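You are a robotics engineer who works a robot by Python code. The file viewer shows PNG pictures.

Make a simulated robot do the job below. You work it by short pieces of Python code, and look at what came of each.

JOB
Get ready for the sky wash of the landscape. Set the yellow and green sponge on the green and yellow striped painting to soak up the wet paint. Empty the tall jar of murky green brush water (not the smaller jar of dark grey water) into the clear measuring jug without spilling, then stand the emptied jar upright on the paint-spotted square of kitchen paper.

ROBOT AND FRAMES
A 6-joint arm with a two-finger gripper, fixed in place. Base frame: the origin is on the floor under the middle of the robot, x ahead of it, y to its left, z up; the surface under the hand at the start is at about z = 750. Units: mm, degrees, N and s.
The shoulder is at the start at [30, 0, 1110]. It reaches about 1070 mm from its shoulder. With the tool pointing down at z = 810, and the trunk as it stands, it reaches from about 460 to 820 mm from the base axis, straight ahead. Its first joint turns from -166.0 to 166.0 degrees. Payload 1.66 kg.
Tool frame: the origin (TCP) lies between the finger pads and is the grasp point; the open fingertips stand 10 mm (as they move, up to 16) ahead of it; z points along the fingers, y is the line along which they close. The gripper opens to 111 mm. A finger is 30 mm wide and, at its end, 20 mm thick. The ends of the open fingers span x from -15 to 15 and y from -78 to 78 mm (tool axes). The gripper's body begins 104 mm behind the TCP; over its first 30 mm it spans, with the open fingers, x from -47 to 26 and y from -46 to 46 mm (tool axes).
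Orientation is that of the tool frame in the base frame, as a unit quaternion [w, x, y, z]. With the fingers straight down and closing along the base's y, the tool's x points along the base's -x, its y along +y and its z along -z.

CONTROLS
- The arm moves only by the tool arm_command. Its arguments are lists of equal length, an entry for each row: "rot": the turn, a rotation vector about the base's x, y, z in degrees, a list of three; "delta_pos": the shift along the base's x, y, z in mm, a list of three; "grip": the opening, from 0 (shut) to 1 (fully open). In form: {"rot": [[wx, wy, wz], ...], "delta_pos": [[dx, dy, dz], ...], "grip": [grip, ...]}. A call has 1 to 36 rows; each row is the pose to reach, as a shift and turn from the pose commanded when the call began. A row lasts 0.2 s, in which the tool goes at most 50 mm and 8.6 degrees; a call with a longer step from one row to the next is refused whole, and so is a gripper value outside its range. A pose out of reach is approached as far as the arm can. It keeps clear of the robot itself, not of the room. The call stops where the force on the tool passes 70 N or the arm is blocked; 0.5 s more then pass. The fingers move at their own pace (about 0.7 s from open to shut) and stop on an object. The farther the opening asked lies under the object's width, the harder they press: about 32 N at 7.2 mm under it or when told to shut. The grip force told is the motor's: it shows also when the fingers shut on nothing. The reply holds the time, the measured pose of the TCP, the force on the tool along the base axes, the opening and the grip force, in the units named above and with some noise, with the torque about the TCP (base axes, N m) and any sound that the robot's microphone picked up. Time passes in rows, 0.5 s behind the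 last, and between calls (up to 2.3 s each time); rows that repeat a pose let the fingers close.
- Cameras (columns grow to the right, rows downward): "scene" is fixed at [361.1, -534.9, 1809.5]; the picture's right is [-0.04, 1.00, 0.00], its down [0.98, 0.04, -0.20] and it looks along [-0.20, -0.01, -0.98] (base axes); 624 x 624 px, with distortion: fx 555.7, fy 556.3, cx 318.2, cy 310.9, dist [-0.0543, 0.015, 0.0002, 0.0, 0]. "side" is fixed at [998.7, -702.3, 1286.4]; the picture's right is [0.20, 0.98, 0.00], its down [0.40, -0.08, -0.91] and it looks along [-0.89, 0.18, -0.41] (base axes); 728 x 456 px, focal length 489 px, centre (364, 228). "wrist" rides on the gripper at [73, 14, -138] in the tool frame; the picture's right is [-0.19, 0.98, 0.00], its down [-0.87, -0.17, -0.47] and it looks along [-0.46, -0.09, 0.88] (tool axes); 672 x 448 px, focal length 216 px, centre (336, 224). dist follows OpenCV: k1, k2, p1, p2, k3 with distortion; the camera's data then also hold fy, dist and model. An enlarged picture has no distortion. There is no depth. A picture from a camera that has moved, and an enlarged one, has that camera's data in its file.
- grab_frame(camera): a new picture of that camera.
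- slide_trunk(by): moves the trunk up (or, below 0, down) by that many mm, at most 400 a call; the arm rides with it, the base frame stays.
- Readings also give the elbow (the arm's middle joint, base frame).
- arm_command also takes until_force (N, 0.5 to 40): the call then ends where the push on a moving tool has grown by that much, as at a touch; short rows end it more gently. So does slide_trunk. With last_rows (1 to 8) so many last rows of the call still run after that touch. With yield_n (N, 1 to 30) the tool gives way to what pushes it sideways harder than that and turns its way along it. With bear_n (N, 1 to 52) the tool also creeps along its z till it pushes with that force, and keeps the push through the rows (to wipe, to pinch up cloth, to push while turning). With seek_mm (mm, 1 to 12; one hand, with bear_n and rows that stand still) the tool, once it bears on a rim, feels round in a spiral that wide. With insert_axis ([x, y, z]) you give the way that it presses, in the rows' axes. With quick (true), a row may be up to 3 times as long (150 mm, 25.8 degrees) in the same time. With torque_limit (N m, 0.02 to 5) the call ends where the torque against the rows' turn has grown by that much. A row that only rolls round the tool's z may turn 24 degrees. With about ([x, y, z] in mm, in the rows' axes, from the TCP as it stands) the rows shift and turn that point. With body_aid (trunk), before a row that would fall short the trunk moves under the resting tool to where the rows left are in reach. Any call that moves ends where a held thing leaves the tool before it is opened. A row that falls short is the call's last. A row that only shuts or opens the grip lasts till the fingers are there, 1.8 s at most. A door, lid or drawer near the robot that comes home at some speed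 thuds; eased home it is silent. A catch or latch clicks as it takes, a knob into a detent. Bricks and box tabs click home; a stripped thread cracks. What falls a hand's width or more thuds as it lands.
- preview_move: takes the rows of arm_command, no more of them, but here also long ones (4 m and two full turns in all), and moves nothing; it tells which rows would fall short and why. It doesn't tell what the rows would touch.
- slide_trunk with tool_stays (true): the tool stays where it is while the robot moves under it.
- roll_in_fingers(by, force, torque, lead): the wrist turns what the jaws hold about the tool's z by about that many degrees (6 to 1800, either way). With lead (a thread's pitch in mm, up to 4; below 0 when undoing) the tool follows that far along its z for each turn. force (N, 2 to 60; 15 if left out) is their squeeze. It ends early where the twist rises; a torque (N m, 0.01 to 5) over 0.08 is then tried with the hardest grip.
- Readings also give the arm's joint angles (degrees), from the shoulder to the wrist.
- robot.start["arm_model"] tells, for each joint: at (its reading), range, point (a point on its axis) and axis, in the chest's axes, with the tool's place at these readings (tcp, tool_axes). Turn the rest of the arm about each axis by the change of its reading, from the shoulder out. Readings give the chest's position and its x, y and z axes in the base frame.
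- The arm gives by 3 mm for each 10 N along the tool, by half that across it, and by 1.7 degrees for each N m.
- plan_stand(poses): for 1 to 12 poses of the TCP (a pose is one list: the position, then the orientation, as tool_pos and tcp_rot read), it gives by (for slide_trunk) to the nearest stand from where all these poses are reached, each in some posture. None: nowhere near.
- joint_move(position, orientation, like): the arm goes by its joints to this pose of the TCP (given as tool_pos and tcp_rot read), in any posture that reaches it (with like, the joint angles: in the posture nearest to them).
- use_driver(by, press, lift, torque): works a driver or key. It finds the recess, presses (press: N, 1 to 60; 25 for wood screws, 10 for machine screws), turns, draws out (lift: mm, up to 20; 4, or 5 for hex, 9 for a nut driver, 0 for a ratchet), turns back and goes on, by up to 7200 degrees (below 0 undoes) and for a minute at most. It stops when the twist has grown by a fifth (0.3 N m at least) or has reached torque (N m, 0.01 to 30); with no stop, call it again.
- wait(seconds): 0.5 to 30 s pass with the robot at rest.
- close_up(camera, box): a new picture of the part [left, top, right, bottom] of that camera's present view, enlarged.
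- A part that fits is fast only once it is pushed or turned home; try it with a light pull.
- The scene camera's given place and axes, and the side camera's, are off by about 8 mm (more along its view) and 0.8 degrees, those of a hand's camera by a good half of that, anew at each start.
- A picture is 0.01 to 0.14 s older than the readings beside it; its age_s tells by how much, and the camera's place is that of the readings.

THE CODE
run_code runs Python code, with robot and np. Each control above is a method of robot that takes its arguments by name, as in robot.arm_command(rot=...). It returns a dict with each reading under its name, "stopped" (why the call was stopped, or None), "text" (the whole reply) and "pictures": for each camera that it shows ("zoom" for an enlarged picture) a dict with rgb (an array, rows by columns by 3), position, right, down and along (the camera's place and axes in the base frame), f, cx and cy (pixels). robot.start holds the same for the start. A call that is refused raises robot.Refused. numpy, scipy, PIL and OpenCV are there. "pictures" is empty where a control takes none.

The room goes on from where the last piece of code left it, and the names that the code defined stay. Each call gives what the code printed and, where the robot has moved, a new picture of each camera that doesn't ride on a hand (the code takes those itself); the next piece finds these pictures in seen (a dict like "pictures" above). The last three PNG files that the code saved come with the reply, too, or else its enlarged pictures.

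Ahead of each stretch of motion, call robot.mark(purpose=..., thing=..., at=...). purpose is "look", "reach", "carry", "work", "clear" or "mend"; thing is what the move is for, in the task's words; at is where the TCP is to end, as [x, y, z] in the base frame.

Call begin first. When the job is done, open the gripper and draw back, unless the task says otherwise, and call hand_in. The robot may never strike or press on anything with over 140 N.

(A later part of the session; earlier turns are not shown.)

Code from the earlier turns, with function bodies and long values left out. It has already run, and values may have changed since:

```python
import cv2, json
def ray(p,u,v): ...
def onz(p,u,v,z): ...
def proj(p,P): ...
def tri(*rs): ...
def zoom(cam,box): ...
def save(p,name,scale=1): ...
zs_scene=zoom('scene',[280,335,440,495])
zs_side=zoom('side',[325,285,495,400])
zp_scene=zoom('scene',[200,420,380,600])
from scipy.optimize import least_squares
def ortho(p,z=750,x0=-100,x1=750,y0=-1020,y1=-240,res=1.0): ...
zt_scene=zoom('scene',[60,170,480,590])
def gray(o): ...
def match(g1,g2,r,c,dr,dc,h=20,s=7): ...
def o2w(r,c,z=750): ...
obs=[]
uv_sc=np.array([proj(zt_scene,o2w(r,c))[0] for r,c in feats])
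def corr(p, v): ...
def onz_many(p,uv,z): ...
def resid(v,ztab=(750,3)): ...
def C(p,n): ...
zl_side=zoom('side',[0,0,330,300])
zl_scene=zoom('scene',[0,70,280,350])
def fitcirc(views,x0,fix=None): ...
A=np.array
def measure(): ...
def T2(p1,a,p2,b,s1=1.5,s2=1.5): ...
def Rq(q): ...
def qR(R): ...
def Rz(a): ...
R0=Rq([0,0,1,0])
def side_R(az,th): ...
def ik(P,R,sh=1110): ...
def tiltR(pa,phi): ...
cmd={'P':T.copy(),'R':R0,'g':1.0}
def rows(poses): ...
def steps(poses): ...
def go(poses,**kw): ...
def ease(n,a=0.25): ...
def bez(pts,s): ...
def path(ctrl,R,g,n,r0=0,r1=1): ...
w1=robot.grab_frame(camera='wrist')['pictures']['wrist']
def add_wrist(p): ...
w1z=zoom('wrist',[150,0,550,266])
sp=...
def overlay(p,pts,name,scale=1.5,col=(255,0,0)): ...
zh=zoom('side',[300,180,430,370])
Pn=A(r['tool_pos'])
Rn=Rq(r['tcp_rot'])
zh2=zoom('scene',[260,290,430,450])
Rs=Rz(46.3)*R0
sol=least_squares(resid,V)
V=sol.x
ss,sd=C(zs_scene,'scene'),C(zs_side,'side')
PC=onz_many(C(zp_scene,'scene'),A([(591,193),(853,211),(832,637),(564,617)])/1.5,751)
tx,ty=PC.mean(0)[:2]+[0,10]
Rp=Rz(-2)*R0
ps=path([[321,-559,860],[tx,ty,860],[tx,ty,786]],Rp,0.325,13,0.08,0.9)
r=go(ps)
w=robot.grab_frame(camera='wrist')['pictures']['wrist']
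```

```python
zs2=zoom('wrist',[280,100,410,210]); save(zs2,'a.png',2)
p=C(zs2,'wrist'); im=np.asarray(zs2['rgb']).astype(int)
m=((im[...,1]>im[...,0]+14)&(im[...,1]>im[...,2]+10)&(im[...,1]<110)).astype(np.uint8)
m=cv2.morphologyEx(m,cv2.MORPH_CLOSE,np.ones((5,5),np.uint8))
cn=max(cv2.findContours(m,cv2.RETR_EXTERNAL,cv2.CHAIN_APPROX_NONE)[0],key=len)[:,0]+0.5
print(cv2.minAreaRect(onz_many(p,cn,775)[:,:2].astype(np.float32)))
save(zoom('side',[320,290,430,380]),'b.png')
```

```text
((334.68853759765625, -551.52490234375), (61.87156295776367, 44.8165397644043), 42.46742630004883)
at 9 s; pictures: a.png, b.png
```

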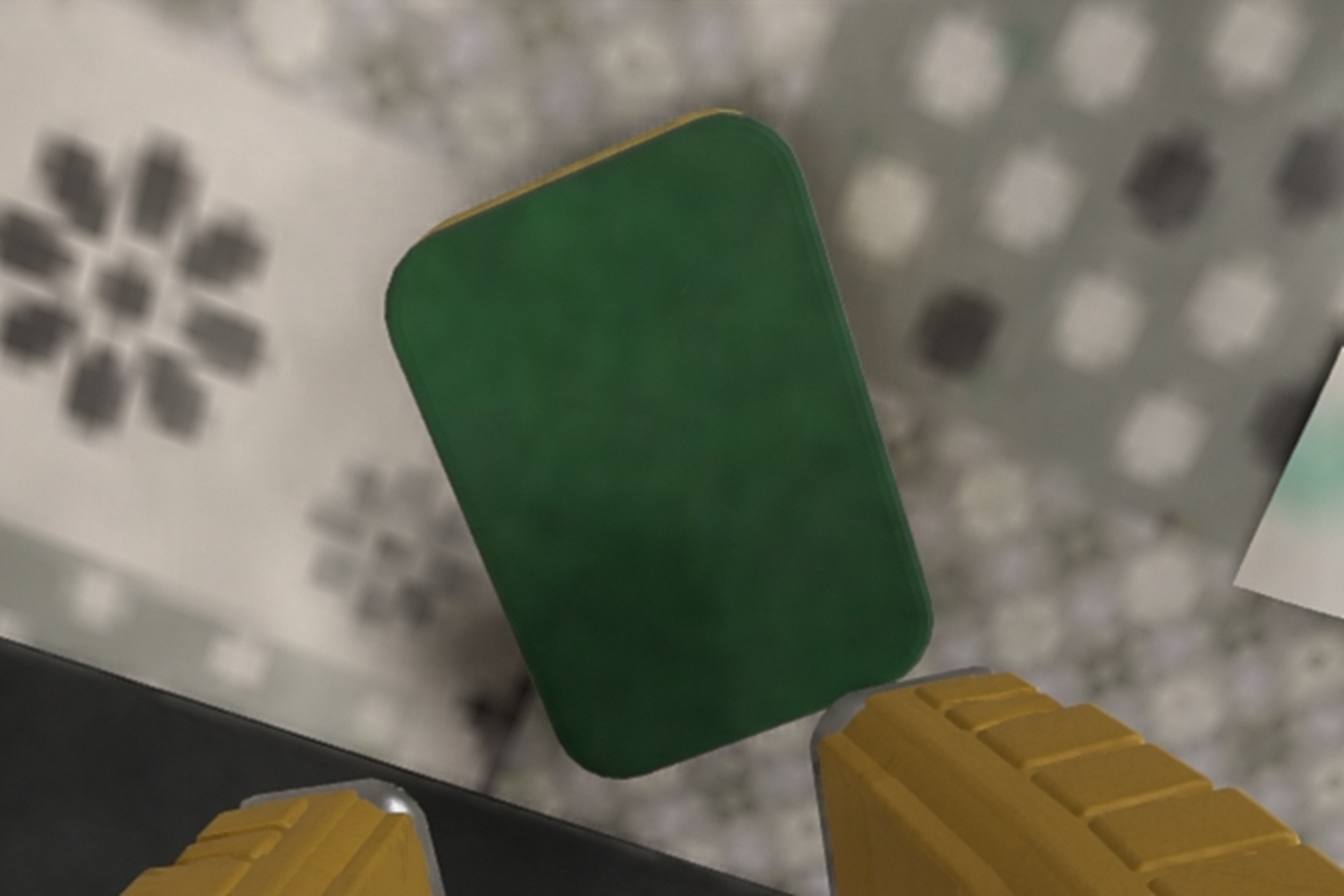

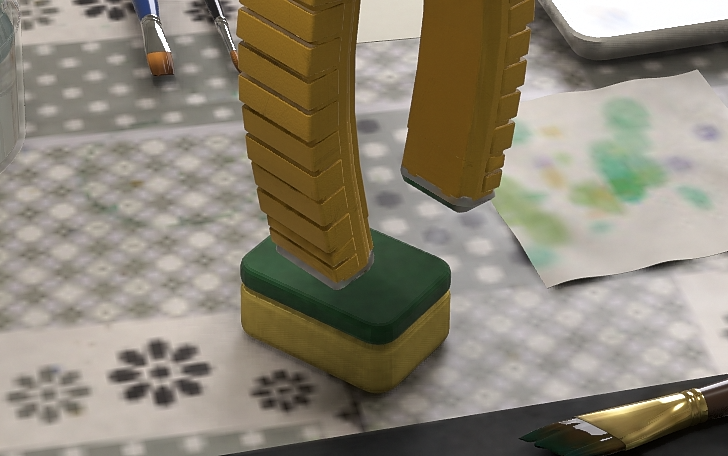

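```python
robot.mark(purpose='mend',thing='yellow and green sponge',at=[334.5,-551.5,771])
Rs=Rz(42.5)*R0
ps=path([[334.5,-551.5,832],[334.5,-551.5,820],[334.5,-551.5,771]],Rs,0.68,9,0,0.55)
ps=[(P,R,0.68) for P,R,g in ps]
ps+= [(ps[-1][0],Rs,0.29)]*2
r=go(ps)
save(zoom('wrist',[250,130,430,290]),'a.png',1.5); save(zoom('side',[320,290,430,380]),'b.png',1.5)
```

```text
clock: 12.3
tool_pos: [334.1, -551.5, 770.7]
tcp_rot: [-0.001, -0.361, 0.933, 0.0]
wrist_force: [-0.2, -0.5, 0.4]
mean force: [-0.25, -0.01, 0.32]
ft_torque: [0.01, 0.0, -0.01]
opening: 32.9
grip_force: 5.2
joint angles: [61.0, 48.3, 0.0, 133.7, -0.1, 90.0, -103.4]
elbow: [165.8, -243.5, 1257.4]
joints allow a turn about the tool's z of: [270.0, -60.0]
trunk travel left (down, up): [-7.0, 583.0]
chest position: [-0.1, -0.3, 1009.1]
chest axes: [[1.0, 0.0, 0.0], [0.0, 1.0, 0.0], [0.0, 0.0, 1.0]]
stopped None | aim [ 334.5 -551.5  771. ] rot err [-0.04  0.11 -0.19]
at 12 s; pictures: scene, side, a.png, b.png
```

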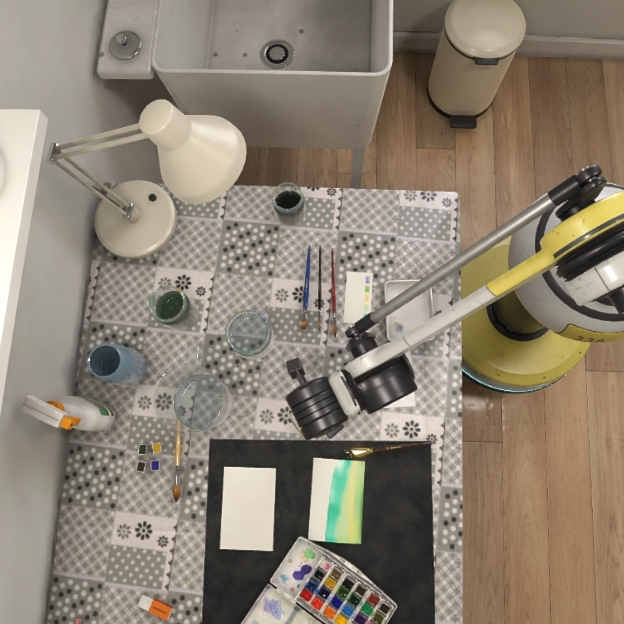

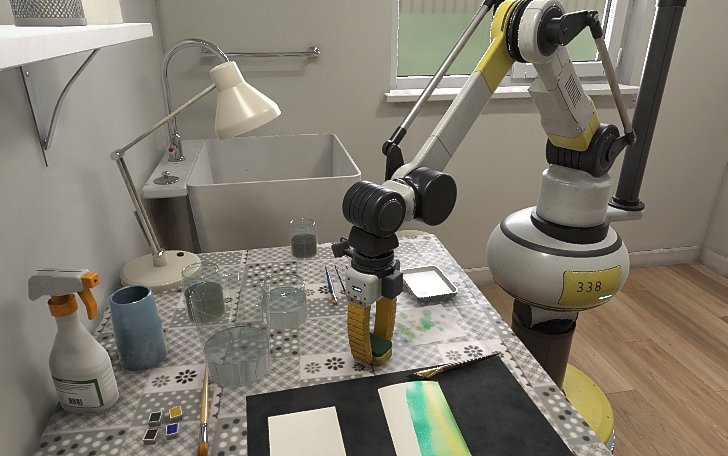

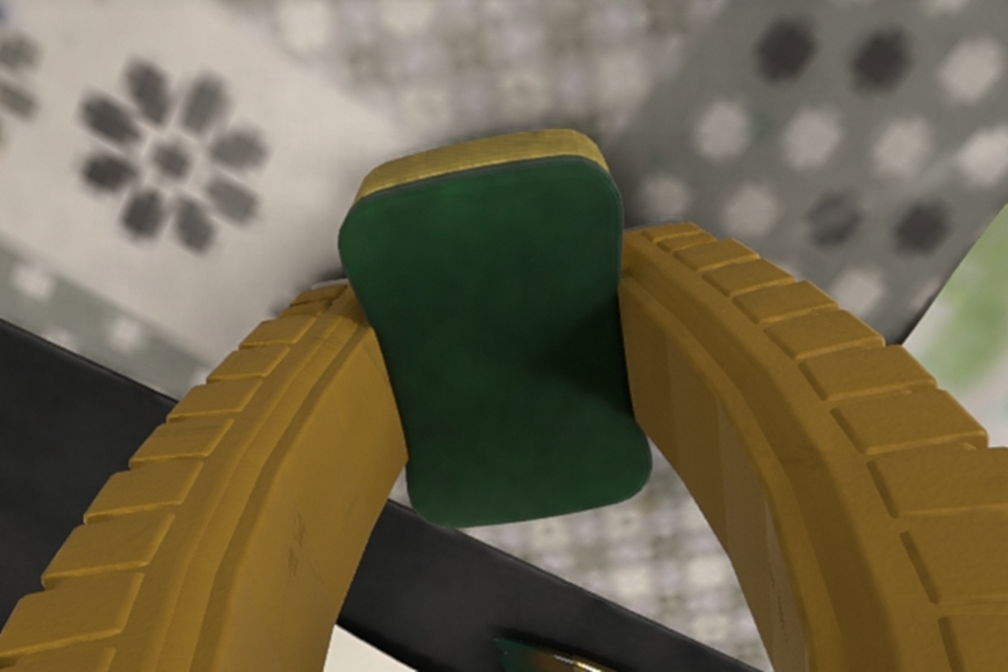

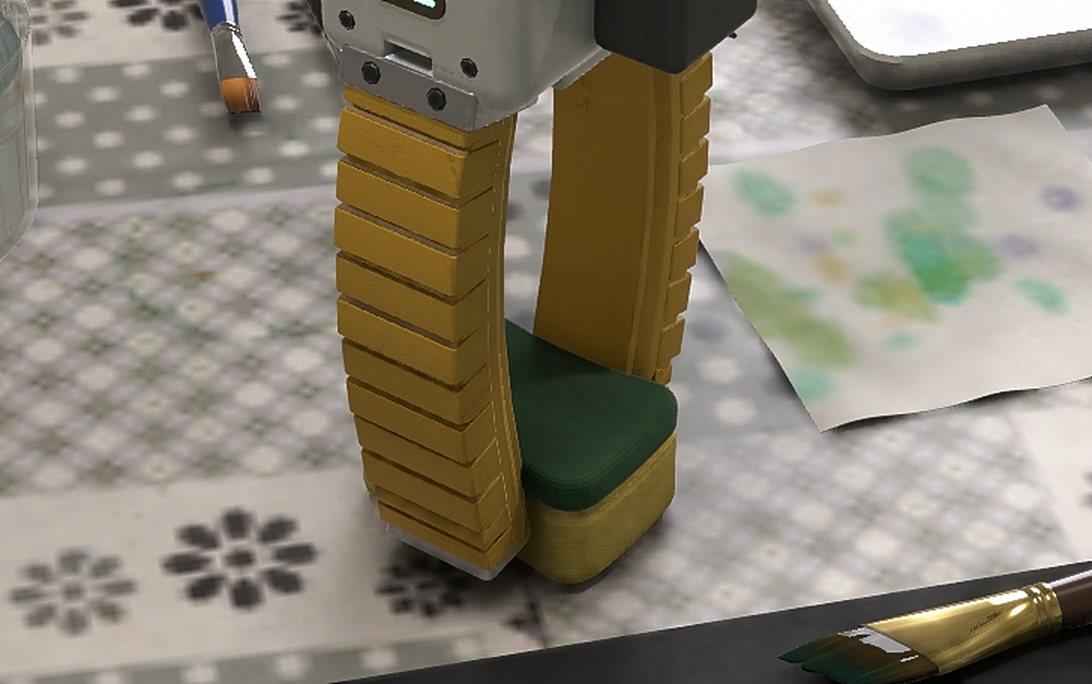

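```python
r=go([(cmd['P'],cmd['R'],0.17)])
save(zoom('wrist',[250,130,430,290]),'a.png',1.5); save(zoom('side',[320,290,430,380]),'b.png',1.5)
```

```text
clock: 13.9
tool_pos: [334.1, -551.5, 770.7]
tcp_rot: [-0.001, -0.361, 0.933, 0.0]
wrist_force: [-0.7, -0.1, 0.7]
mean force: [0.13, -0.07, 0.23]
ft_torque: [0.0, 0.0, -0.01]
opening: 22.0
grip_force: 8.0
joint angles: [61.0, 48.3, 0.0, 133.7, -0.1, 90.0, -103.4]
elbow: [165.9, -244.4, 1258.4]
joints allow a turn about the tool's z of: [270.0, -60.0]
trunk travel left (down, up): [-7.0, 583.0]
chest position: [-0.1, -0.3, 1009.1]
chest axes: [[1.0, 0.0, 0.0], [0.0, 1.0, 0.0], [0.0, 0.0, 1.0]]
stopped None | aim [ 334.5 -551.5  771. ] rot err [-0.04  0.11 -0.19]
at 14 s; pictures: scene, side, a.png, b.png
```

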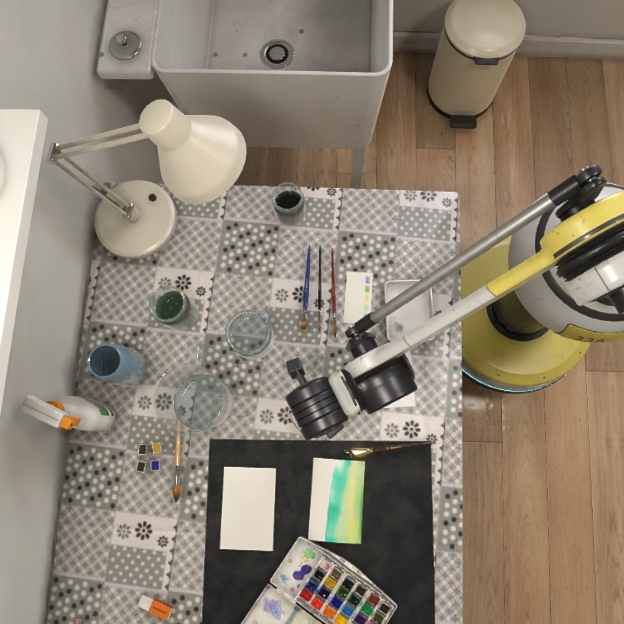

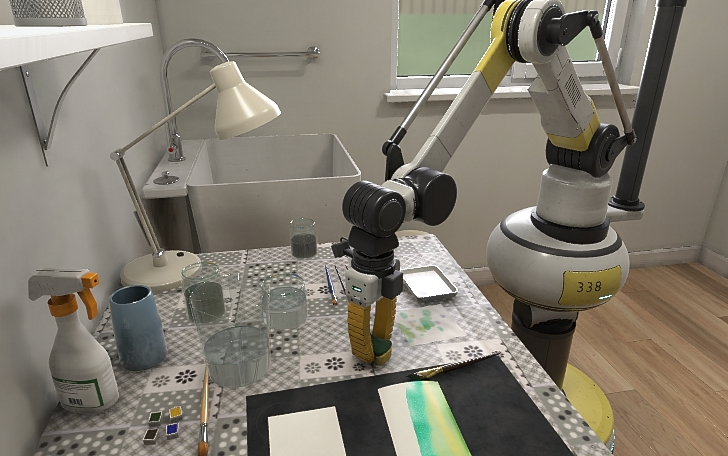

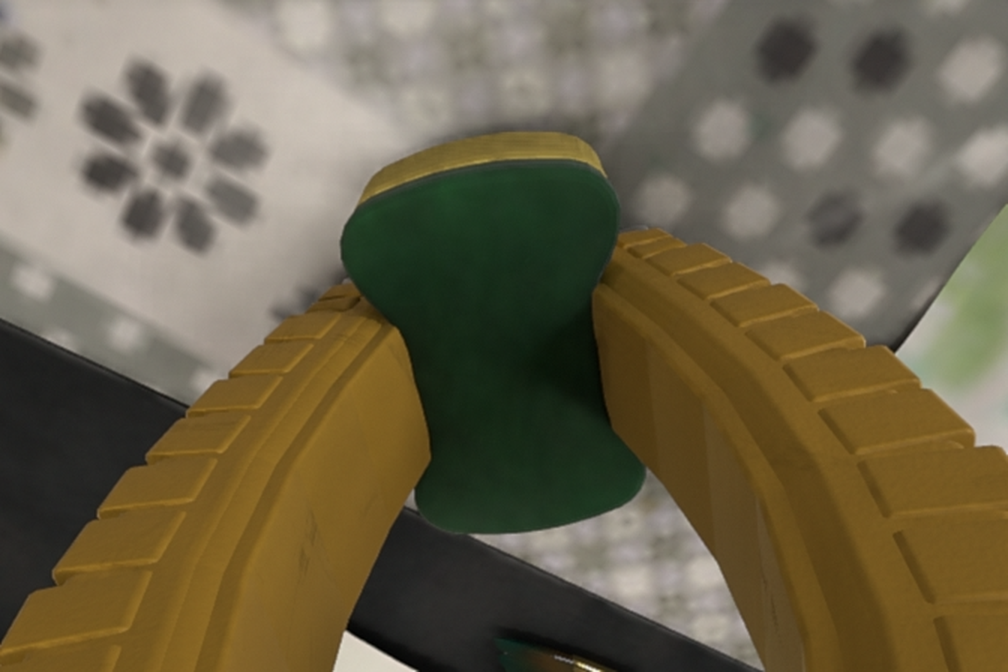

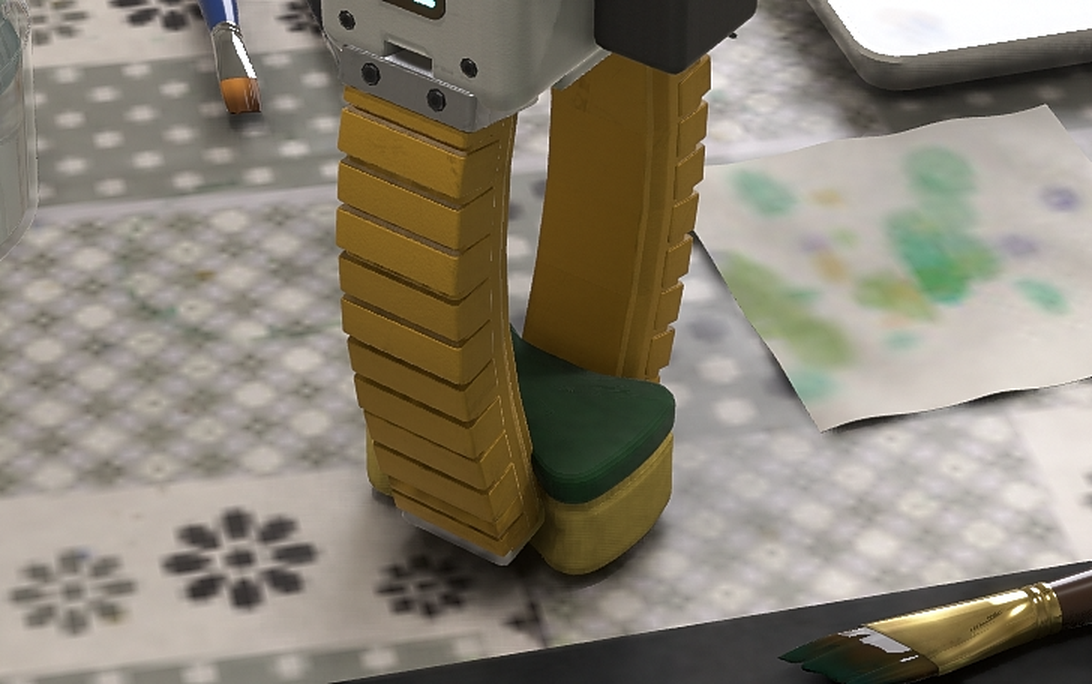

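```python
robot.mark(purpose='carry',thing='yellow and green sponge',at=[float(tx),-507,777])
ty=-507
ps=path([[334.5,-551.5,830],[tx,ty,830],[tx,ty,785]],Rp,0.17,16,0.08,0.9)
print(steps(ps)); r=go(ps)
save(zoom('wrist',[220,110,460,300]),'a.png',1.5); save(zoom('side',[350,350,490,456]),'b.png',1.5)
```

```text
(np.float64(20.414670306311145), np.float64(4.52235772357724))
clock: 17.3
tool_pos: [493.1, -507.6, 785.3]
tcp_rot: [0.003, 0.017, 1.0, 0.0]
wrist_force: [-0.5, -0.3, 0.3]
ft_torque: [0.02, -0.01, -0.02]
opening: 20.4
grip_force: 8.6
joint angles: [47.7, 53.7, 0.0, 124.5, 0.3, 89.9, -45.8]
elbow: [232.1, -221.2, 1231.1]
joints allow a turn about the tool's z of: [210.0, -120.0]
trunk travel left (down, up): [-7.0, 583.0]
chest position: [-0.1, -0.3, 1009.1]
chest axes: [[1.0, 0.0, 0.0], [0.0, 1.0, 0.0], [0.0, 0.0, 1.0]]
stopped None | aim [ 492.4 -507.   785. ] rot err [-0.01 -0.34  0.05]
at 17 s; pictures: scene, side, a.png, b.png
```

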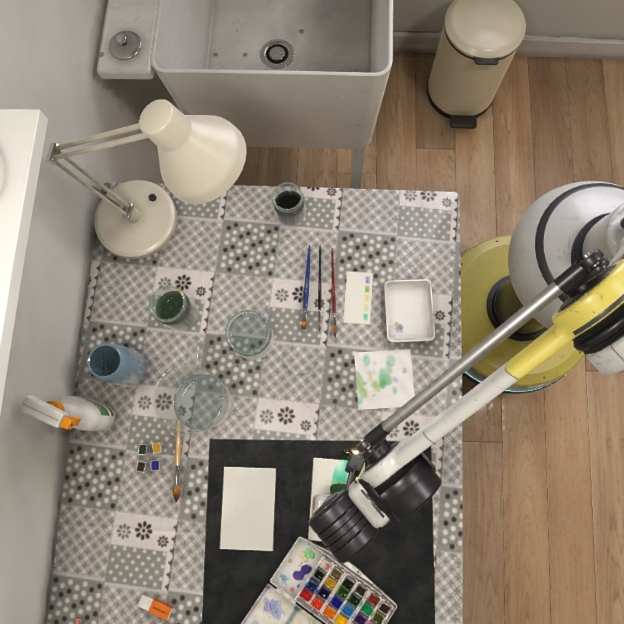

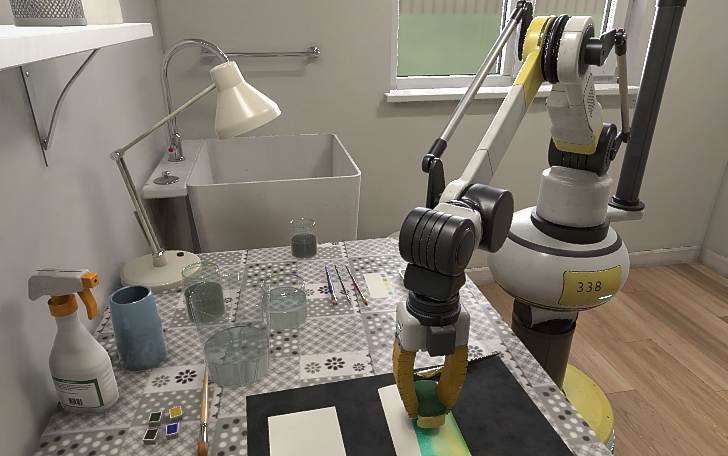

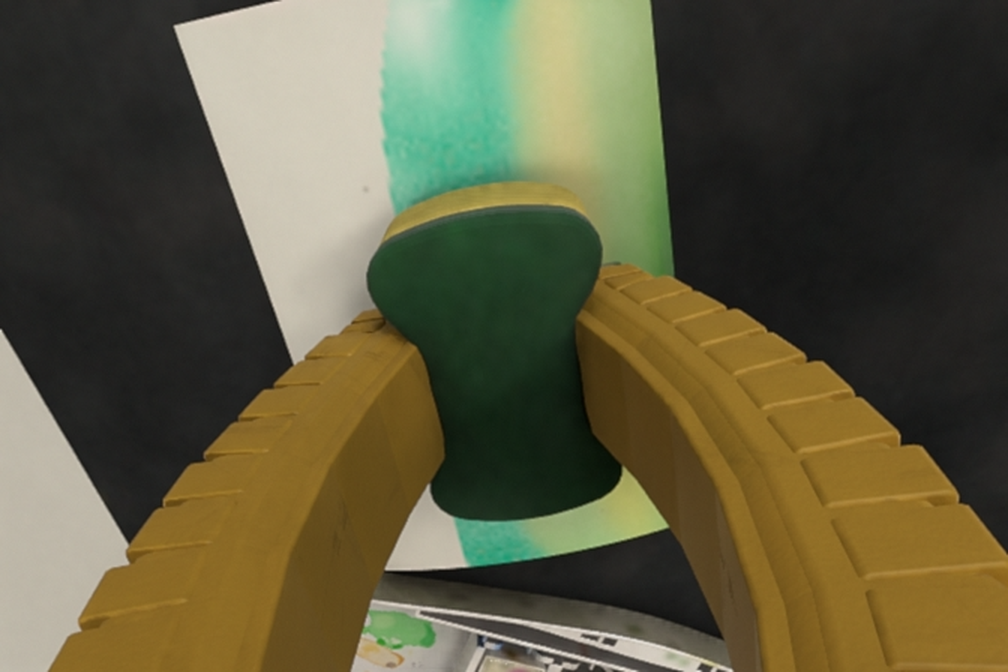

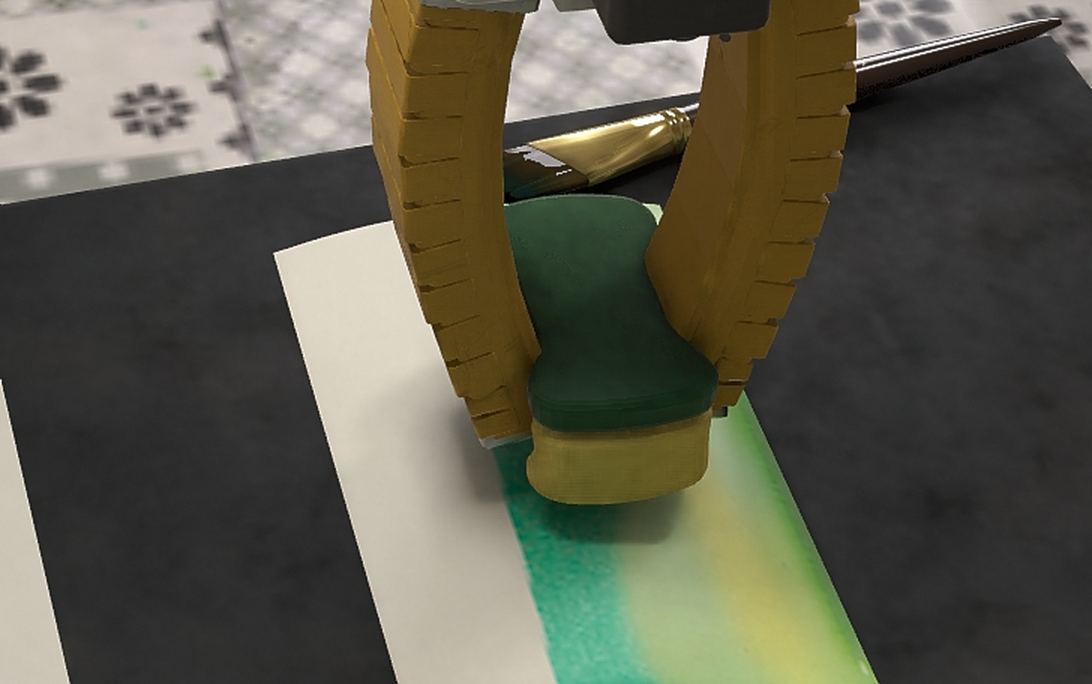

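```python
ps=[(A([tx,ty+0.5,z]),Rp,0.17) for z in(781,777.5,775)]
r=go(ps,until_force=2.5)
robot.mark(purpose='clear',thing='yellow and green sponge',at=[float(tx),-506.5,860])
r=go([(cmd['P'],cmd['R'],g) for g in(0.3,0.45,0.62)])
save(zoom('wrist',[220,110,460,300]),'a.png',1.5); save(zoom('side',[350,350,490,456]),'b.png',1.5)
M=measure()
```

```text
clock: 18.2
tool_pos: [493.4, -505.7, 777.6]
tcp_rot: [-0.002, 0.017, 1.0, 0.001]
wrist_force: [0.4, 0.1, -0.5]
ft_torque: [0.02, 0.04, -0.01]
opening: 20.4
grip_force: 8.9
joint angles: [47.5, 54.6, 0.0, 125.5, -0.1, 90.2, -45.6]
elbow: [232.4, -226.1, 1227.7]
joints allow a turn about the tool's z of: [210.0, -120.0]
trunk travel left (down, up): [-7.0, 583.0]
chest position: [-0.2, -0.3, 1009.1]
chest axes: [[1.0, 0.0, 0.0001], [0.0, 1.0, 0.0], [-0.0001, 0.0, 1.0]]
stopped None | aim [ 492.4 -506.5  775. ] rot err [0.12 0.23 0.05]
clock: 19.6
tool_pos: [493.4, -505.7, 777.6]
tcp_rot: [-0.002, 0.017, 1.0, 0.001]
wrist_force: [-0.3, 0.1, 0.7]
mean force: [-0.18, 0.2, 0.05]
ft_torque: [0.0, -0.01, 0.02]
opening: 69.3
grip_force: 1.3
joint angles: [47.5, 54.6, 0.0, 125.5, -0.1, 90.2, -45.6]
elbow: [232.4, -226.1, 1227.7]
joints allow a turn about the tool's z of: [210.0, -120.0]
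trunk travel left (down, up): [-7.0, 583.0]
chest position: [-0.1, -0.3, 1009.1]
chest axes: [[1.0, 0.0, 0.0], [0.0, 1.0, 0.0], [0.0, 0.0, 1.0]]
stopped None | aim [ 492.4 -506.5  775. ] rot err [0.12 0.23 0.05]
jar_rim (array([ 150.8, -838.3,  848.1,   31.8]), np.float64(0.7))
jar_water (array([ 150.1, -839.4,  803.9,   33.6]), np.float64(1.9))
jar_base (array([ 151.1, -839.1,  754. ,   37.1]), np.float64(1.1))
jug_rim (array([ 323.9, -771.9,  893.9,   59.8]), np.float64(0.8))
jug_water (array([ 324.2, -771.8,  799.3,   51. ]), np.float64(0.8))
clear_rim (array([ 194.9, -689.4,  827.1,   38.8]), np.float64(1.9))
vase_rim (array([ 264.7, -928.7,  874.8,   32.3]), np.float64(2.7))
at 20 s; pictures: scene, side, a.png, b.png
```

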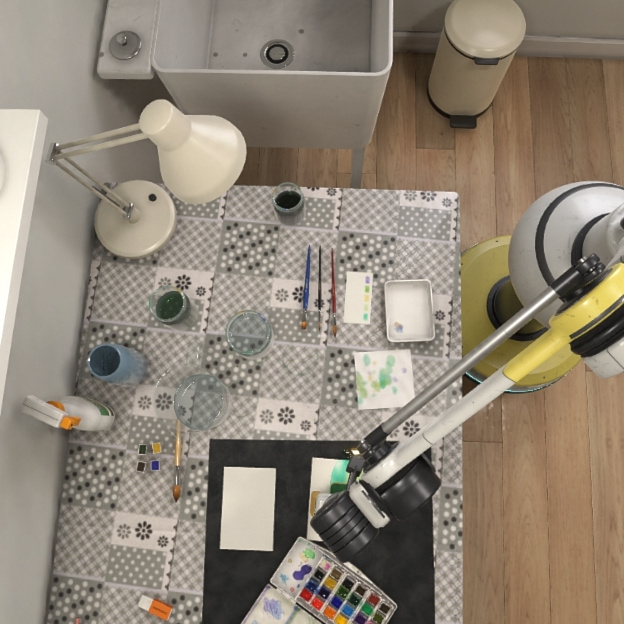

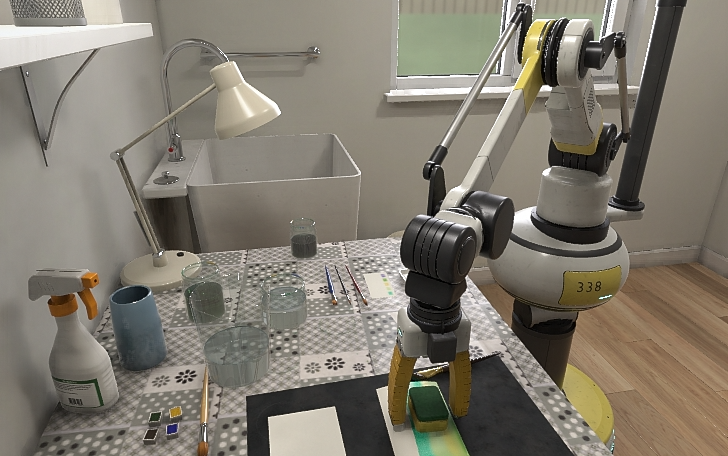

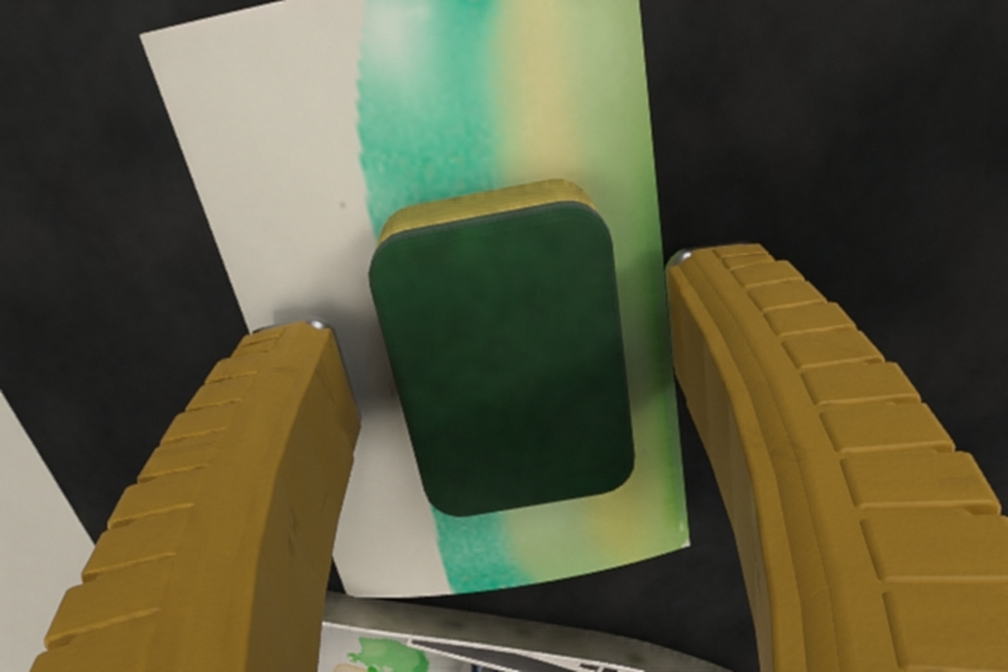

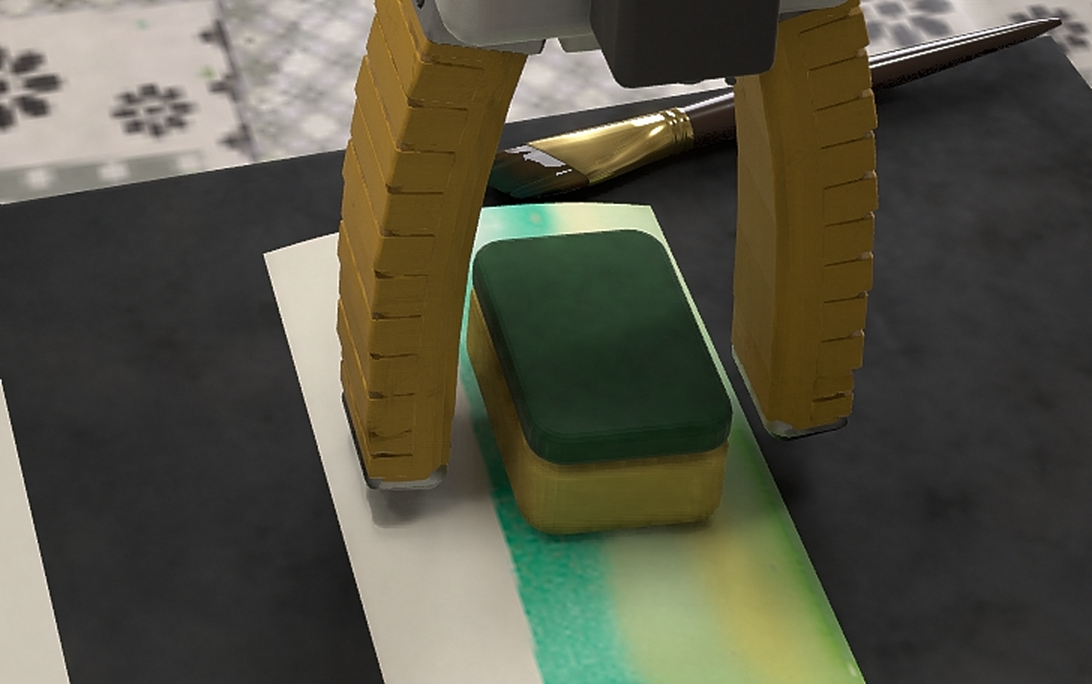

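```python
def sideB(az,th): return side_R(az,th)*Rz(180)
def boxpts(x0,x1,y0,y1,z0,z1,d=6):
    g=np.stack(np.meshgrid(*[np.linspace(a,b,max(2,int(abs(b-a)/d)+1)) for a,b in((x0,x1),(y0,y1),(z0,z1))],indexing='ij'),-1)
    m=np.zeros(g.shape[:3],bool); m[[0,-1]]=1; m[:,[0,-1]]=1; m[:,:,[0,-1]]=1
    return g[m]
def sph(c,r,n=200):
    i=np.arange(n)+.5; z=1-2*i/n; a=np.pi*(1+5**.5)*i; return A(c)+r*np.stack([np.sqrt(1-z*z)*np.cos(a),np.sqrt(1-z*z)*np.sin(a),z],1)
def hand(op):
    L=[]
    for z in np.arange(-104,17,5):
        yo=np.interp(z,[-104,-45,16],[44,max(58,op/2+8),op/2+23])
        for s in(-1,1): L+=[[x,s*y,z] for x in(-15,-7,0,7,15) for y in(yo,yo-11,yo-23)]
    return np.vstack([L,boxpts(-26,26,-46,46,-150,-104),boxpts(-49,-26,-18,18,-152,-108),boxpts(-42,42,-42,42,-210,-150,10),sph([81,15,-153],23),sph([0,0,-250],68)])
JAR=A([150.7,-838.5,796.]); JUG=A([324,-772,894.5]); ZT=749.0; JH=100
def cyl(P,c,r,z1):
    a=np.hypot(P[:,0]-c[0],P[:,1]-c[1])-r; b=P[:,2]-z1
    return np.where((a<0)&(b<0),np.maximum(a,b),np.hypot(np.maximum(a,0),np.maximum(b,0)))
def boxd(P,lo,hi):
    q=np.maximum(A(lo)-P,P-A(hi)); return np.linalg.norm(np.maximum(q,0),axis=1)+np.minimum(q.max(1),0)
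def jugd(P):
    rr=np.hypot(P[:,0]-JUG[0],P[:,1]-JUG[1]); rw=np.interp(P[:,2],[750,895],[48,60])
    return np.hypot(rr-rw,np.maximum(P[:,2]-JUG[2],0))-1
OB={'jug':jugd,'handle':lambda P:boxd(P,[224,-783,790],[266,-760,894]),'spout':lambda P:boxd(P,[378,-790,870],[397,-754,895]),
 'clear':lambda P:cyl(P,(195,-689.4),44,829),'vase':lambda P:cyl(P,(265,-929),42,877),'dark':lambda P:cyl(P,(-58,-628),33,835),
 'lamp':lambda P:np.minimum(np.linalg.norm(P-[-16,-733,1085],axis=1)-72,np.linalg.norm(P-[-17,-760,1165],axis=1)-45),
 'lampbase':lambda P:cyl(P,(-30,-935),86,780),'shelf':lambda P:boxd(P,[15,-1100,1245],[900,-875,1400]),'dish':lambda P:boxd(P,[65,-440,740],[200,-330,775]),
 'sponge':lambda P:boxd(P,[461,-529,740],[525,-483,785]),'table':lambda P:P[:,2]-ZT,'jar':lambda P:cyl(P,JAR,37,849)}
def jarpts(zg):
    return A([[r_*np.cos(a),r_*np.sin(a),ZT+h-zg] for h,r_ in[(h,37) for h in np.arange(0,85,6)]+[(90,33.5),(95,33.5),(100,33.5),(0,20),(0,1)] for a in np.linspace(0,2*np.pi,40,endpoint=False)])
def clear(P,R,op,Rj=None,skip=(),zg=None):
    pts=R.apply(hand(op))+P
    if Rj is not None: pts=np.vstack([pts,Rj.apply(jarpts(JAR[2] if zg is None else zg))+P])
    d={k:f(pts).min() for k,f in OB.items() if k not in skip}
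    return sorted([(round(float(v),1),k) for k,v in d.items()])[:3]
TH=32
for az in(-75,-70,-66,-62): print(az,clear(JAR,sideB(az,TH),105,skip=('jar','table')),clear(JAR+[0,0,150],sideB(az,TH),74,skip=('jar',)),ik(JAR,sideB(az,TH),1009)[0].round())
for zg in(788,796,806):
  for az in(-66,):
    out=[]
    for ph in(40,50,55,60,70,80,90,100,115,130):
        Rj=tiltR(az+90,ph); d=Rz(az+90).apply([1,0,0]); lipo=Rj.apply(d*31+[0,0,ZT+JH-zg])
        for h in range(0,120,2):
            P=JUG-16*d+[0,0,h]-lipo; c=clear(P,Rj*sideB(az,TH),74,Rj,('jar',),zg)
            if c[0][0]>=10: out.append((ph,h,c[0][1])); break
    print(zg,az,out)
# water left against tilt
g=np.stack(np.meshgrid(np.arange(-34,34,.7),np.arange(-34,34,.7),np.arange(4,100,.7),indexing='ij'),-1).reshape(-1,3)
g=g[np.hypot(g[:,0],g[:,1])<np.interp(g[:,2],[0,82,90,100],[33.8,33.8,30.3,30.3])]
print('now',(g[:,2]<55).sum()*.343e-3,[(ph,round(((g[:,2]-100)*np.cos(np.radians(ph))-(g[:,0]-30.3)*np.sin(np.radians(ph))<0).sum()*.343e-3,1)) for ph in range(45,125,5)])
```

```text
-75 [(2.8, 'clear'), (20.5, 'handle'), (43.0, 'lampbase')] [(10.4, 'lamp'), (54.0, 'handle'), (72.6, 'jug')] [ 84.  59. 142.  14.  33. -17.]
-70 [(6.8, 'clear'), (21.0, 'handle'), (42.7, 'lampbase')] [(-6.2, 'lamp'), (51.8, 'handle'), (71.5, 'jug')] [ 86.  60. 141.  23.  35. -28.]
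-66 [(12.6, 'clear'), (21.0, 'handle'), (42.9, 'lampbase')] [(-19.6, 'lamp'), (50.0, 'handle'), (71.1, 'jug')] [ 87.  60. 140.  30.  38. -36.]
-62 [(19.5, 'clear'), (21.0, 'handle'), (43.5, 'lampbase')] [(-33.0, 'lamp'), (48.0, 'handle'), (71.1, 'jug')] [ 88.  61. 139.  35.  40. -43.]
788 -66 [(40, 86, 'handle'), (50, 86, 'jug'), (55, 80, 'jug'), (60, 72, 'jug'), (70, 60, 'handle'), (80, 50, 'handle'), (90, 40, 'jug'), (100, 32, 'jug'), (115, 26, 'jug'), (130, 22, 'jug')]
796 -66 [(40, 86, 'handle'), (50, 80, 'jug'), (55, 78, 'jug'), (60, 72, 'jug'), (70, 60, 'jug'), (80, 48, 'jug'), (90, 40, 'jug'), (100, 34, 'jug'), (115, 30, 'jug'), (130, 26, 'jug')]
806 -66 [(40, 86, 'handle'), (50, 72, 'handle'), (55, 70, 'jug'), (60, 68, 'jug'), (70, 60, 'jug'), (80, 48, 'jug'), (90, 40, 'jug'), (100, 34, 'jug'), (115, 34, 'jug'), (130, 34, 'jug')]
now 183.335558 [(45, np.float64(235.0)), (50, np.float64(213.7)), (55, np.float64(188.1)), (60, np.float64(156.8)), (65, np.float64(124.6)), (70, np.float64(94.3)), (75, np.float64(66.6)), (80, np.float64(42.0)), (85, np.float64(21.2)), (90, np.float64(6.3)), (95, np.float64(0.3)), (100, np.float64(0.0)), (105, np.float64(0.0)), (110, np.float64(0.0)), (115, np.float64(0.0)), (120, np.float64(0.0))]
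at 20 s; pictures: none, as the robot has not moved
```

```python
from scipy.spatial import cKDTree
ls,ld=C(zl_scene,'scene'),C(zl_side,'side')
Lt=T2(ls,(527,170),ld,(507,151))[0]; Lm=T2(ls,(687,315),ld,(569,288))[0]; ax=Lm-Lt; Ln=np.linalg.norm(ax); ax/=Ln
e1=np.cross(ax,[1,0,0]); e1/=np.linalg.norm(e1); e2=np.cross(ax,e1)
LP=A([Lt+ax*s+np.interp(s,[0,42,Ln-14,Ln],[27,29,69,70])*(np.cos(a)*e1+np.sin(a)*e2) for s in np.linspace(0,Ln+3,12) for a in np.linspace(0,6.283,48)])
overlay(ld,LP,'a.png',1); overlay(ls,LP,'b.png',1)
kd_=cKDTree(LP); OB['lamp']=lambda P:kd_.query(P)[0]-2
for th,zg in((35,796),(38,798)):
  for az in(-70,-66,-62): print(th,zg,az,clear(A([*JAR[:2],zg]),sideB(az,th),105,skip=('jar',)))
def pourpose(ph,h,b,pa,beta,th,zg):
    Rj=tiltR(pa,ph); d=Rz(pa).apply([1,0,0]); lipo=Rj.apply(d*31+[0,0,ZT+JH-zg])
    return JUG-b*d+[0,0,h]-lipo,Rj*sideB(pa-90+beta,th),Rj
for pa in(25,35,45):
  for beta in(45,55,65):
    out=[];th,zg=36,797
    for ph in(45,56,65,75,90,105,125):
        for h in range(6,120,3):
            P,R,Rj=pourpose(ph,h,20,pa,beta,th,zg); c=clear(P,R,74,Rj,('jar','lamp'),zg)
            if c[0][0]>=11: out.append((ph,h,c[0][1][0])); break
        if ph in(56,125): out.append(ik(P,R,1009)[0].round().astype(int).tolist())
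    print(pa,beta,out)
```

```text
35 796 -70 [(10.3, 'clear'), (20.9, 'handle'), (25.5, 'table')]
35 796 -66 [(15.0, 'clear'), (20.8, 'handle'), (25.5, 'table')]
35 796 -62 [(20.7, 'clear'), (20.8, 'handle'), (25.5, 'table')]
38 798 -70 [(16.0, 'clear'), (20.9, 'handle'), (27.3, 'table')]
38 798 -66 [(19.3, 'clear'), (20.7, 'handle'), (27.3, 'table')]
38 798 -62 [(20.4, 'handle'), (24.0, 'clear'), (27.3, 'table')]
25 45 [(45, 78, 'h'), (56, 66, 'h'), [73, 45, 110, -6, 54, -70], (65, 60, 'j'), (75, 51, 'h'), (90, 39, 'h'), (105, 24, 'h'), (125, 6, 'h'), [57, 58, 129, -82, 63, -58]]
25 55 [(45, 78, 'h'), (56, 60, 'h'), [74, 49, 104, -3, 62, -78], (65, 51, 'h'), (75, 45, 'h'), (90, 33, 'h'), (105, 21, 'h'), (125, 6, 'h'), [56, 60, 123, -77, 71, -65]]
25 65 [(45, 78, 'h'), (56, 57, 'h'), [74, 55, 97, -1, 70, -85], (65, 45, 'h'), (75, 39, 'h'), (90, 27, 'h'), (105, 12, 'h'), (125, 6, 'j'), [56, 64, 116, -74, 79, -72]]
35 45 [(45, 75, 'h'), (56, 66, 'h'), [75, 47, 108, 3, 54, -84], (65, 60, 'j'), (75, 51, 'j'), (90, 36, 'h'), (105, 21, 'h'), (125, 6, 'h'), [59, 55, 133, -80, 51, -60]]
35 55 [(45, 69, 'h'), (56, 60, 'h'), [75, 51, 102, 3, 62, -91], (65, 51, 'h'), (75, 45, 'h'), (90, 33, 'h'), (105, 21, 'h'), (125, 6, 'h'), [58, 56, 127, -76, 60, -68]]
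35 65 [(45, 66, 'j'), (56, 51, 'h'), [75, 58, 95, 3, 70, -96], (65, 45, 'h'), (75, 39, 'h'), (90, 27, 'h'), (105, 12, 'h'), (125, 6, 'j'), [57, 59, 121, -74, 68, -75]]
45 45 [(45, 72, 'h'), (56, 63, 'j'), [77, 50, 106, 11, 55, -98], (65, 60, 'j'), (75, 51, 'j'), (90, 27, 'h'), (105, 15, 'h'), (125, 6, 'h'), [61, 52, 136, -78, 39, -64]]
45 55 [(45, 69, 'h'), (56, 60, 'j'), [76, 55, 99, 9, 63, -103], (65, 51, 'h'), (75, 42, 'h'), (90, 27, 'h'), (105, 12, 'h'), (125, 6, 'h'), [60, 53, 131, -74, 48, -72]]
45 65 [(45, 66, 'j'), (56, 51, 'h'), [76, 63, 91, 7, 71, -107], (65, 45, 'h'), (75, 39, 'h'), (90, 24, 'h'), (105, 9, 'h'), (125, 6, 'j'), [58, 55, 126, -72, 57, -79]]
at 20 s; pictures: a.png, b.png
```

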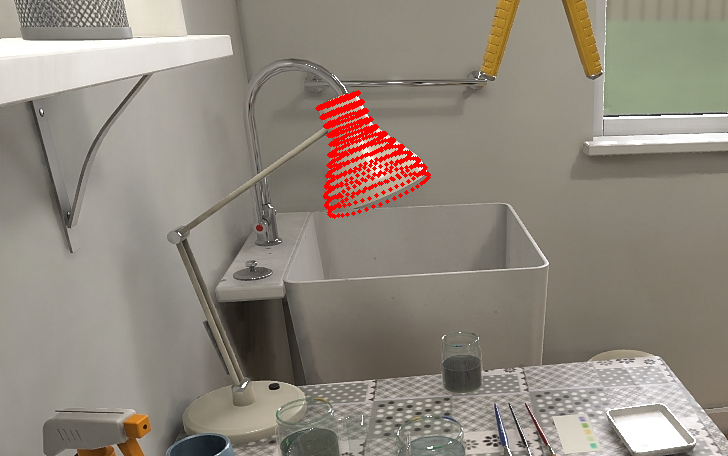

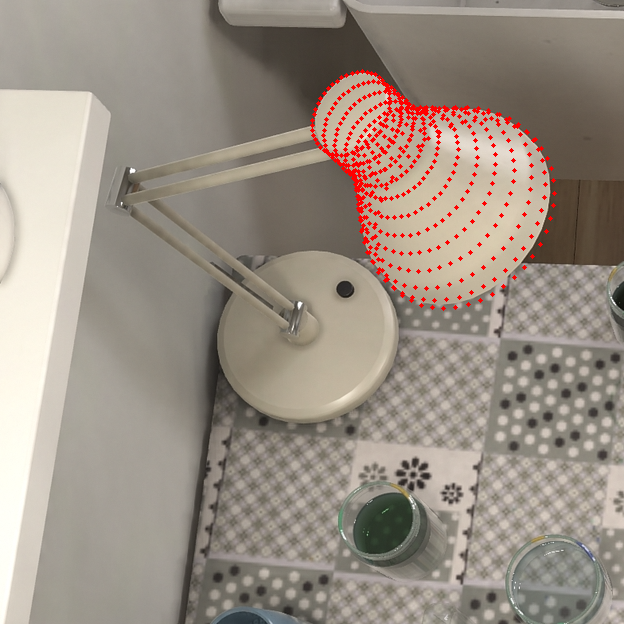

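```python
TH=37; AZ=-64; JAR[2]=798; Rg=sideB(AZ,TH); tz=Rg.apply([0,0,1]); PRE=JAR-85*tz+[0,0,8]
ps=path([[492,-506,930],[330,-570,945],[130,-660,930],PRE-70*tz,PRE],Rg,0.95,24,0.08,0.92)
ps=[(P,R,0.62 if i<3 else g) for i,(P,R,g) in enumerate(ps)]
print(steps(ps))
for P,R,g in ps: print(P.round(),clear(P,R,g*111),ik(P,R,1009)[0].round())
for s in(.25,.5,.75,1): print(clear(PRE+(JAR-PRE)*s,Rg,105,skip=('jar',)))
print(robot.preview_move(**rows(ps+[(JAR,Rg,.95)]))['text'])
```

```text
(np.float64(40.41618224077365), np.float64(5.278447432773429))
[ 492. -507.  779.] [(10.4, 'sponge'), (13.6, 'table'), (199.3, 'jug')] [ 48.  54. 125.   0.  90. -46.]
[ 492. -507.  789.] [(10.2, 'sponge'), (23.9, 'table'), (200.2, 'jug')] [ 48.  53. 124.   0.  90. -46.]
[ 490. -507.  805.] [(10.2, 'sponge'), (39.9, 'table'), (197.7, 'jug')] [ 48.  52. 123.   0.  90. -46.]
[ 484. -510.  825.] [(25.6, 'sponge'), (60.2, 'table'), (190.9, 'jug')] [ 48.  50. 121.   0.  90. -46.]
[ 473. -514.  848.] [(45.7, 'sponge'), (80.8, 'table'), (178.2, 'jug')] [ 50.  46. 120.   1.  88. -45.]
[ 453. -522.  870.] [(67.2, 'sponge'), (100.9, 'table'), (160.1, 'jug')] [ 52.  41. 120.   2.  84. -44.]
[ 426. -533.  889.] [(86.1, 'sponge'), (117.6, 'table'), (136.4, 'jug')] [ 54.  37. 120.   3.  81. -43.]
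[ 395. -547.  903.] [(104.6, 'sponge'), (111.3, 'jug'), (129.7, 'table')] [ 58.  33. 120.   4.  78. -43.]
[ 361. -563.  913.] [(86.2, 'jug'), (125.4, 'sponge'), (127.0, 'spout')] [ 62.  30. 121.   6.  74. -43.]
[ 326. -580.  919.] [(67.7, 'jug'), (101.4, 'clear'), (125.0, 'handle')] [ 66.  28. 122.   8.  71. -44.]
[ 290. -598.  922.] [(62.0, 'jug'), (84.2, 'clear'), (98.7, 'handle')] [ 70.  27. 124.  10.  68. -45.]
[ 255. -617.  923.] [(69.7, 'jug'), (78.7, 'clear'), (81.1, 'handle')] [ 75.  27. 125.  13.  66. -46.]
[ 222. -637.  921.] [(69.0, 'handle'), (76.5, 'clear'), (85.0, 'jug')] [ 79.  27. 127.  16.  63. -47.]
[ 193. -656.  917.] [(67.2, 'clear'), (75.3, 'handle'), (87.2, 'lamp')] [ 82.  29. 128.  19.  61. -48.]
[ 167. -676.  912.] [(56.2, 'clear'), (65.5, 'lamp'), (85.8, 'handle')] [ 85.  30. 130.  22.  58. -48.]
[ 146. -695.  905.] [(48.1, 'clear'), (49.9, 'lamp'), (82.5, 'jar')] [ 88.  33. 132.  25.  56. -47.]
[ 131. -713.  898.] [(41.0, 'lamp'), (41.7, 'clear'), (70.8, 'handle')] [ 89.  35. 134.  27.  53. -46.]
[ 121. -731.  889.] [(34.6, 'clear'), (38.5, 'lamp'), (57.7, 'handle')] [ 90.  38. 136.  29.  50. -44.]
[ 116. -746.  880.] [(27.7, 'clear'), (43.6, 'lamp'), (44.4, 'handle')] [ 90.  40. 138.  30.  47. -42.]
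[ 115. -758.  872.] [(21.5, 'clear'), (35.5, 'handle'), (47.3, 'lamp')] [ 90.  43. 139.  30.  44. -39.]
[ 117. -767.  866.] [(15.8, 'clear'), (30.8, 'handle'), (44.1, 'jar')] [ 90.  44. 139.  30.  44. -39.]
[ 119. -773.  861.] [(14.5, 'clear'), (27.8, 'handle'), (38.9, 'jar')] [ 90.  45. 139.  30.  44. -39.]
[ 120. -776.  858.] [(15.0, 'clear'), (26.1, 'handle'), (35.7, 'jar')] [ 90.  46. 139.  30.  44. -39.]
[ 121. -777.  857.] [(15.1, 'clear'), (25.4, 'handle'), (34.7, 'jar')] [ 90.  46. 139.  30.  44. -39.]
[(16.4, 'clear'), (18.2, 'handle'), (50.1, 'lamp')]
[(14.7, 'handle'), (18.2, 'clear'), (55.1, 'lampbase')]
[(15.4, 'handle'), (21.2, 'clear'), (42.2, 'table')]
[(20.4, 'clear'), (20.5, 'handle'), (27.4, 'table')]
every row is in reach
at 20 s; pictures: scene, side
```

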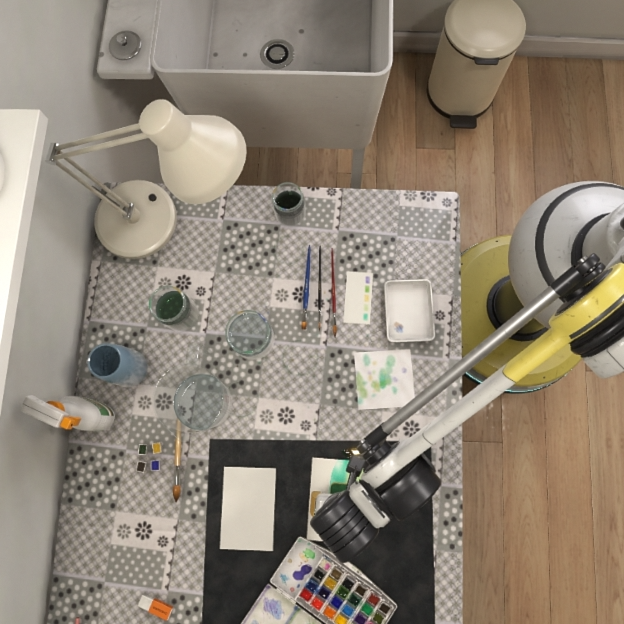

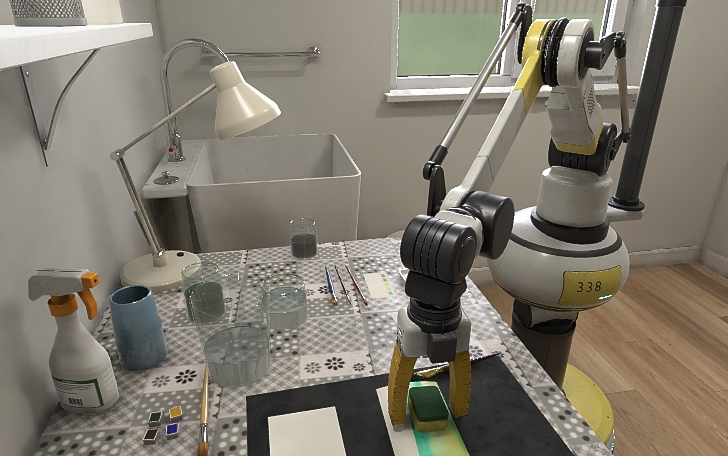

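```python
PRE=JAR-80*tz+[0,0,12]
ps=path([[492,-506,930],[330,-570,945],[130,-660,930],PRE-70*tz,PRE],Rg,0.9,24,0.08,0.95)
ps=[(P,R,0.62 if i<3 else g) for i,(P,R,g) in enumerate(ps)]
robot.mark(purpose='reach',thing='tall jar of murky green brush water',at=JAR.tolist())
r=go(ps)
w2=robot.grab_frame(camera='wrist')['pictures']['wrist']
def circ(c,z,r_,n=40): return A([[c[0]+r_*np.cos(a),c[1]+r_*np.sin(a),z] for a in np.linspace(0,6.283,n)])
w2z=zoom('wrist',[130,30,640,370])
overlay(C(w2z,'wrist'),np.vstack([circ(JAR,848.1,31.8),circ(JAR,752,36.5),circ(JAR,804,33.6),circ(JUG,894,59.8),circ((195,-689.4),827,38.8)]),'a.png',2)
```

```text
clock: 24.9
tool_pos: [122.3, -779.5, 858.6]
tcp_rot: [0.379, 0.474, 0.759, -0.234]
wrist_force: [0.4, 0.7, -0.1]
ft_torque: [-0.01, 0.04, 0.01]
opening: 100.7
grip_force: 0.6
joint angles: [89.7, 46.5, 0.0, 138.2, 30.1, 44.3, -38.7]
elbow: [31.5, -270.7, 1267.3]
joints allow a turn about the tool's z of: [210.0, -130.0]
trunk travel left (down, up): [-7.0, 583.0]
chest position: [-0.1, -0.3, 1009.1]
chest axes: [[1.0, 0.0, 0.0], [0.0, 1.0, -0.0001], [0.0, 0.0001, 1.0]]
stopped None | aim [ 122.7 -781.1  858.1] rot err [ 0.17 -0.18  0.15]
at 25 s; pictures: scene, side, a.png
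```

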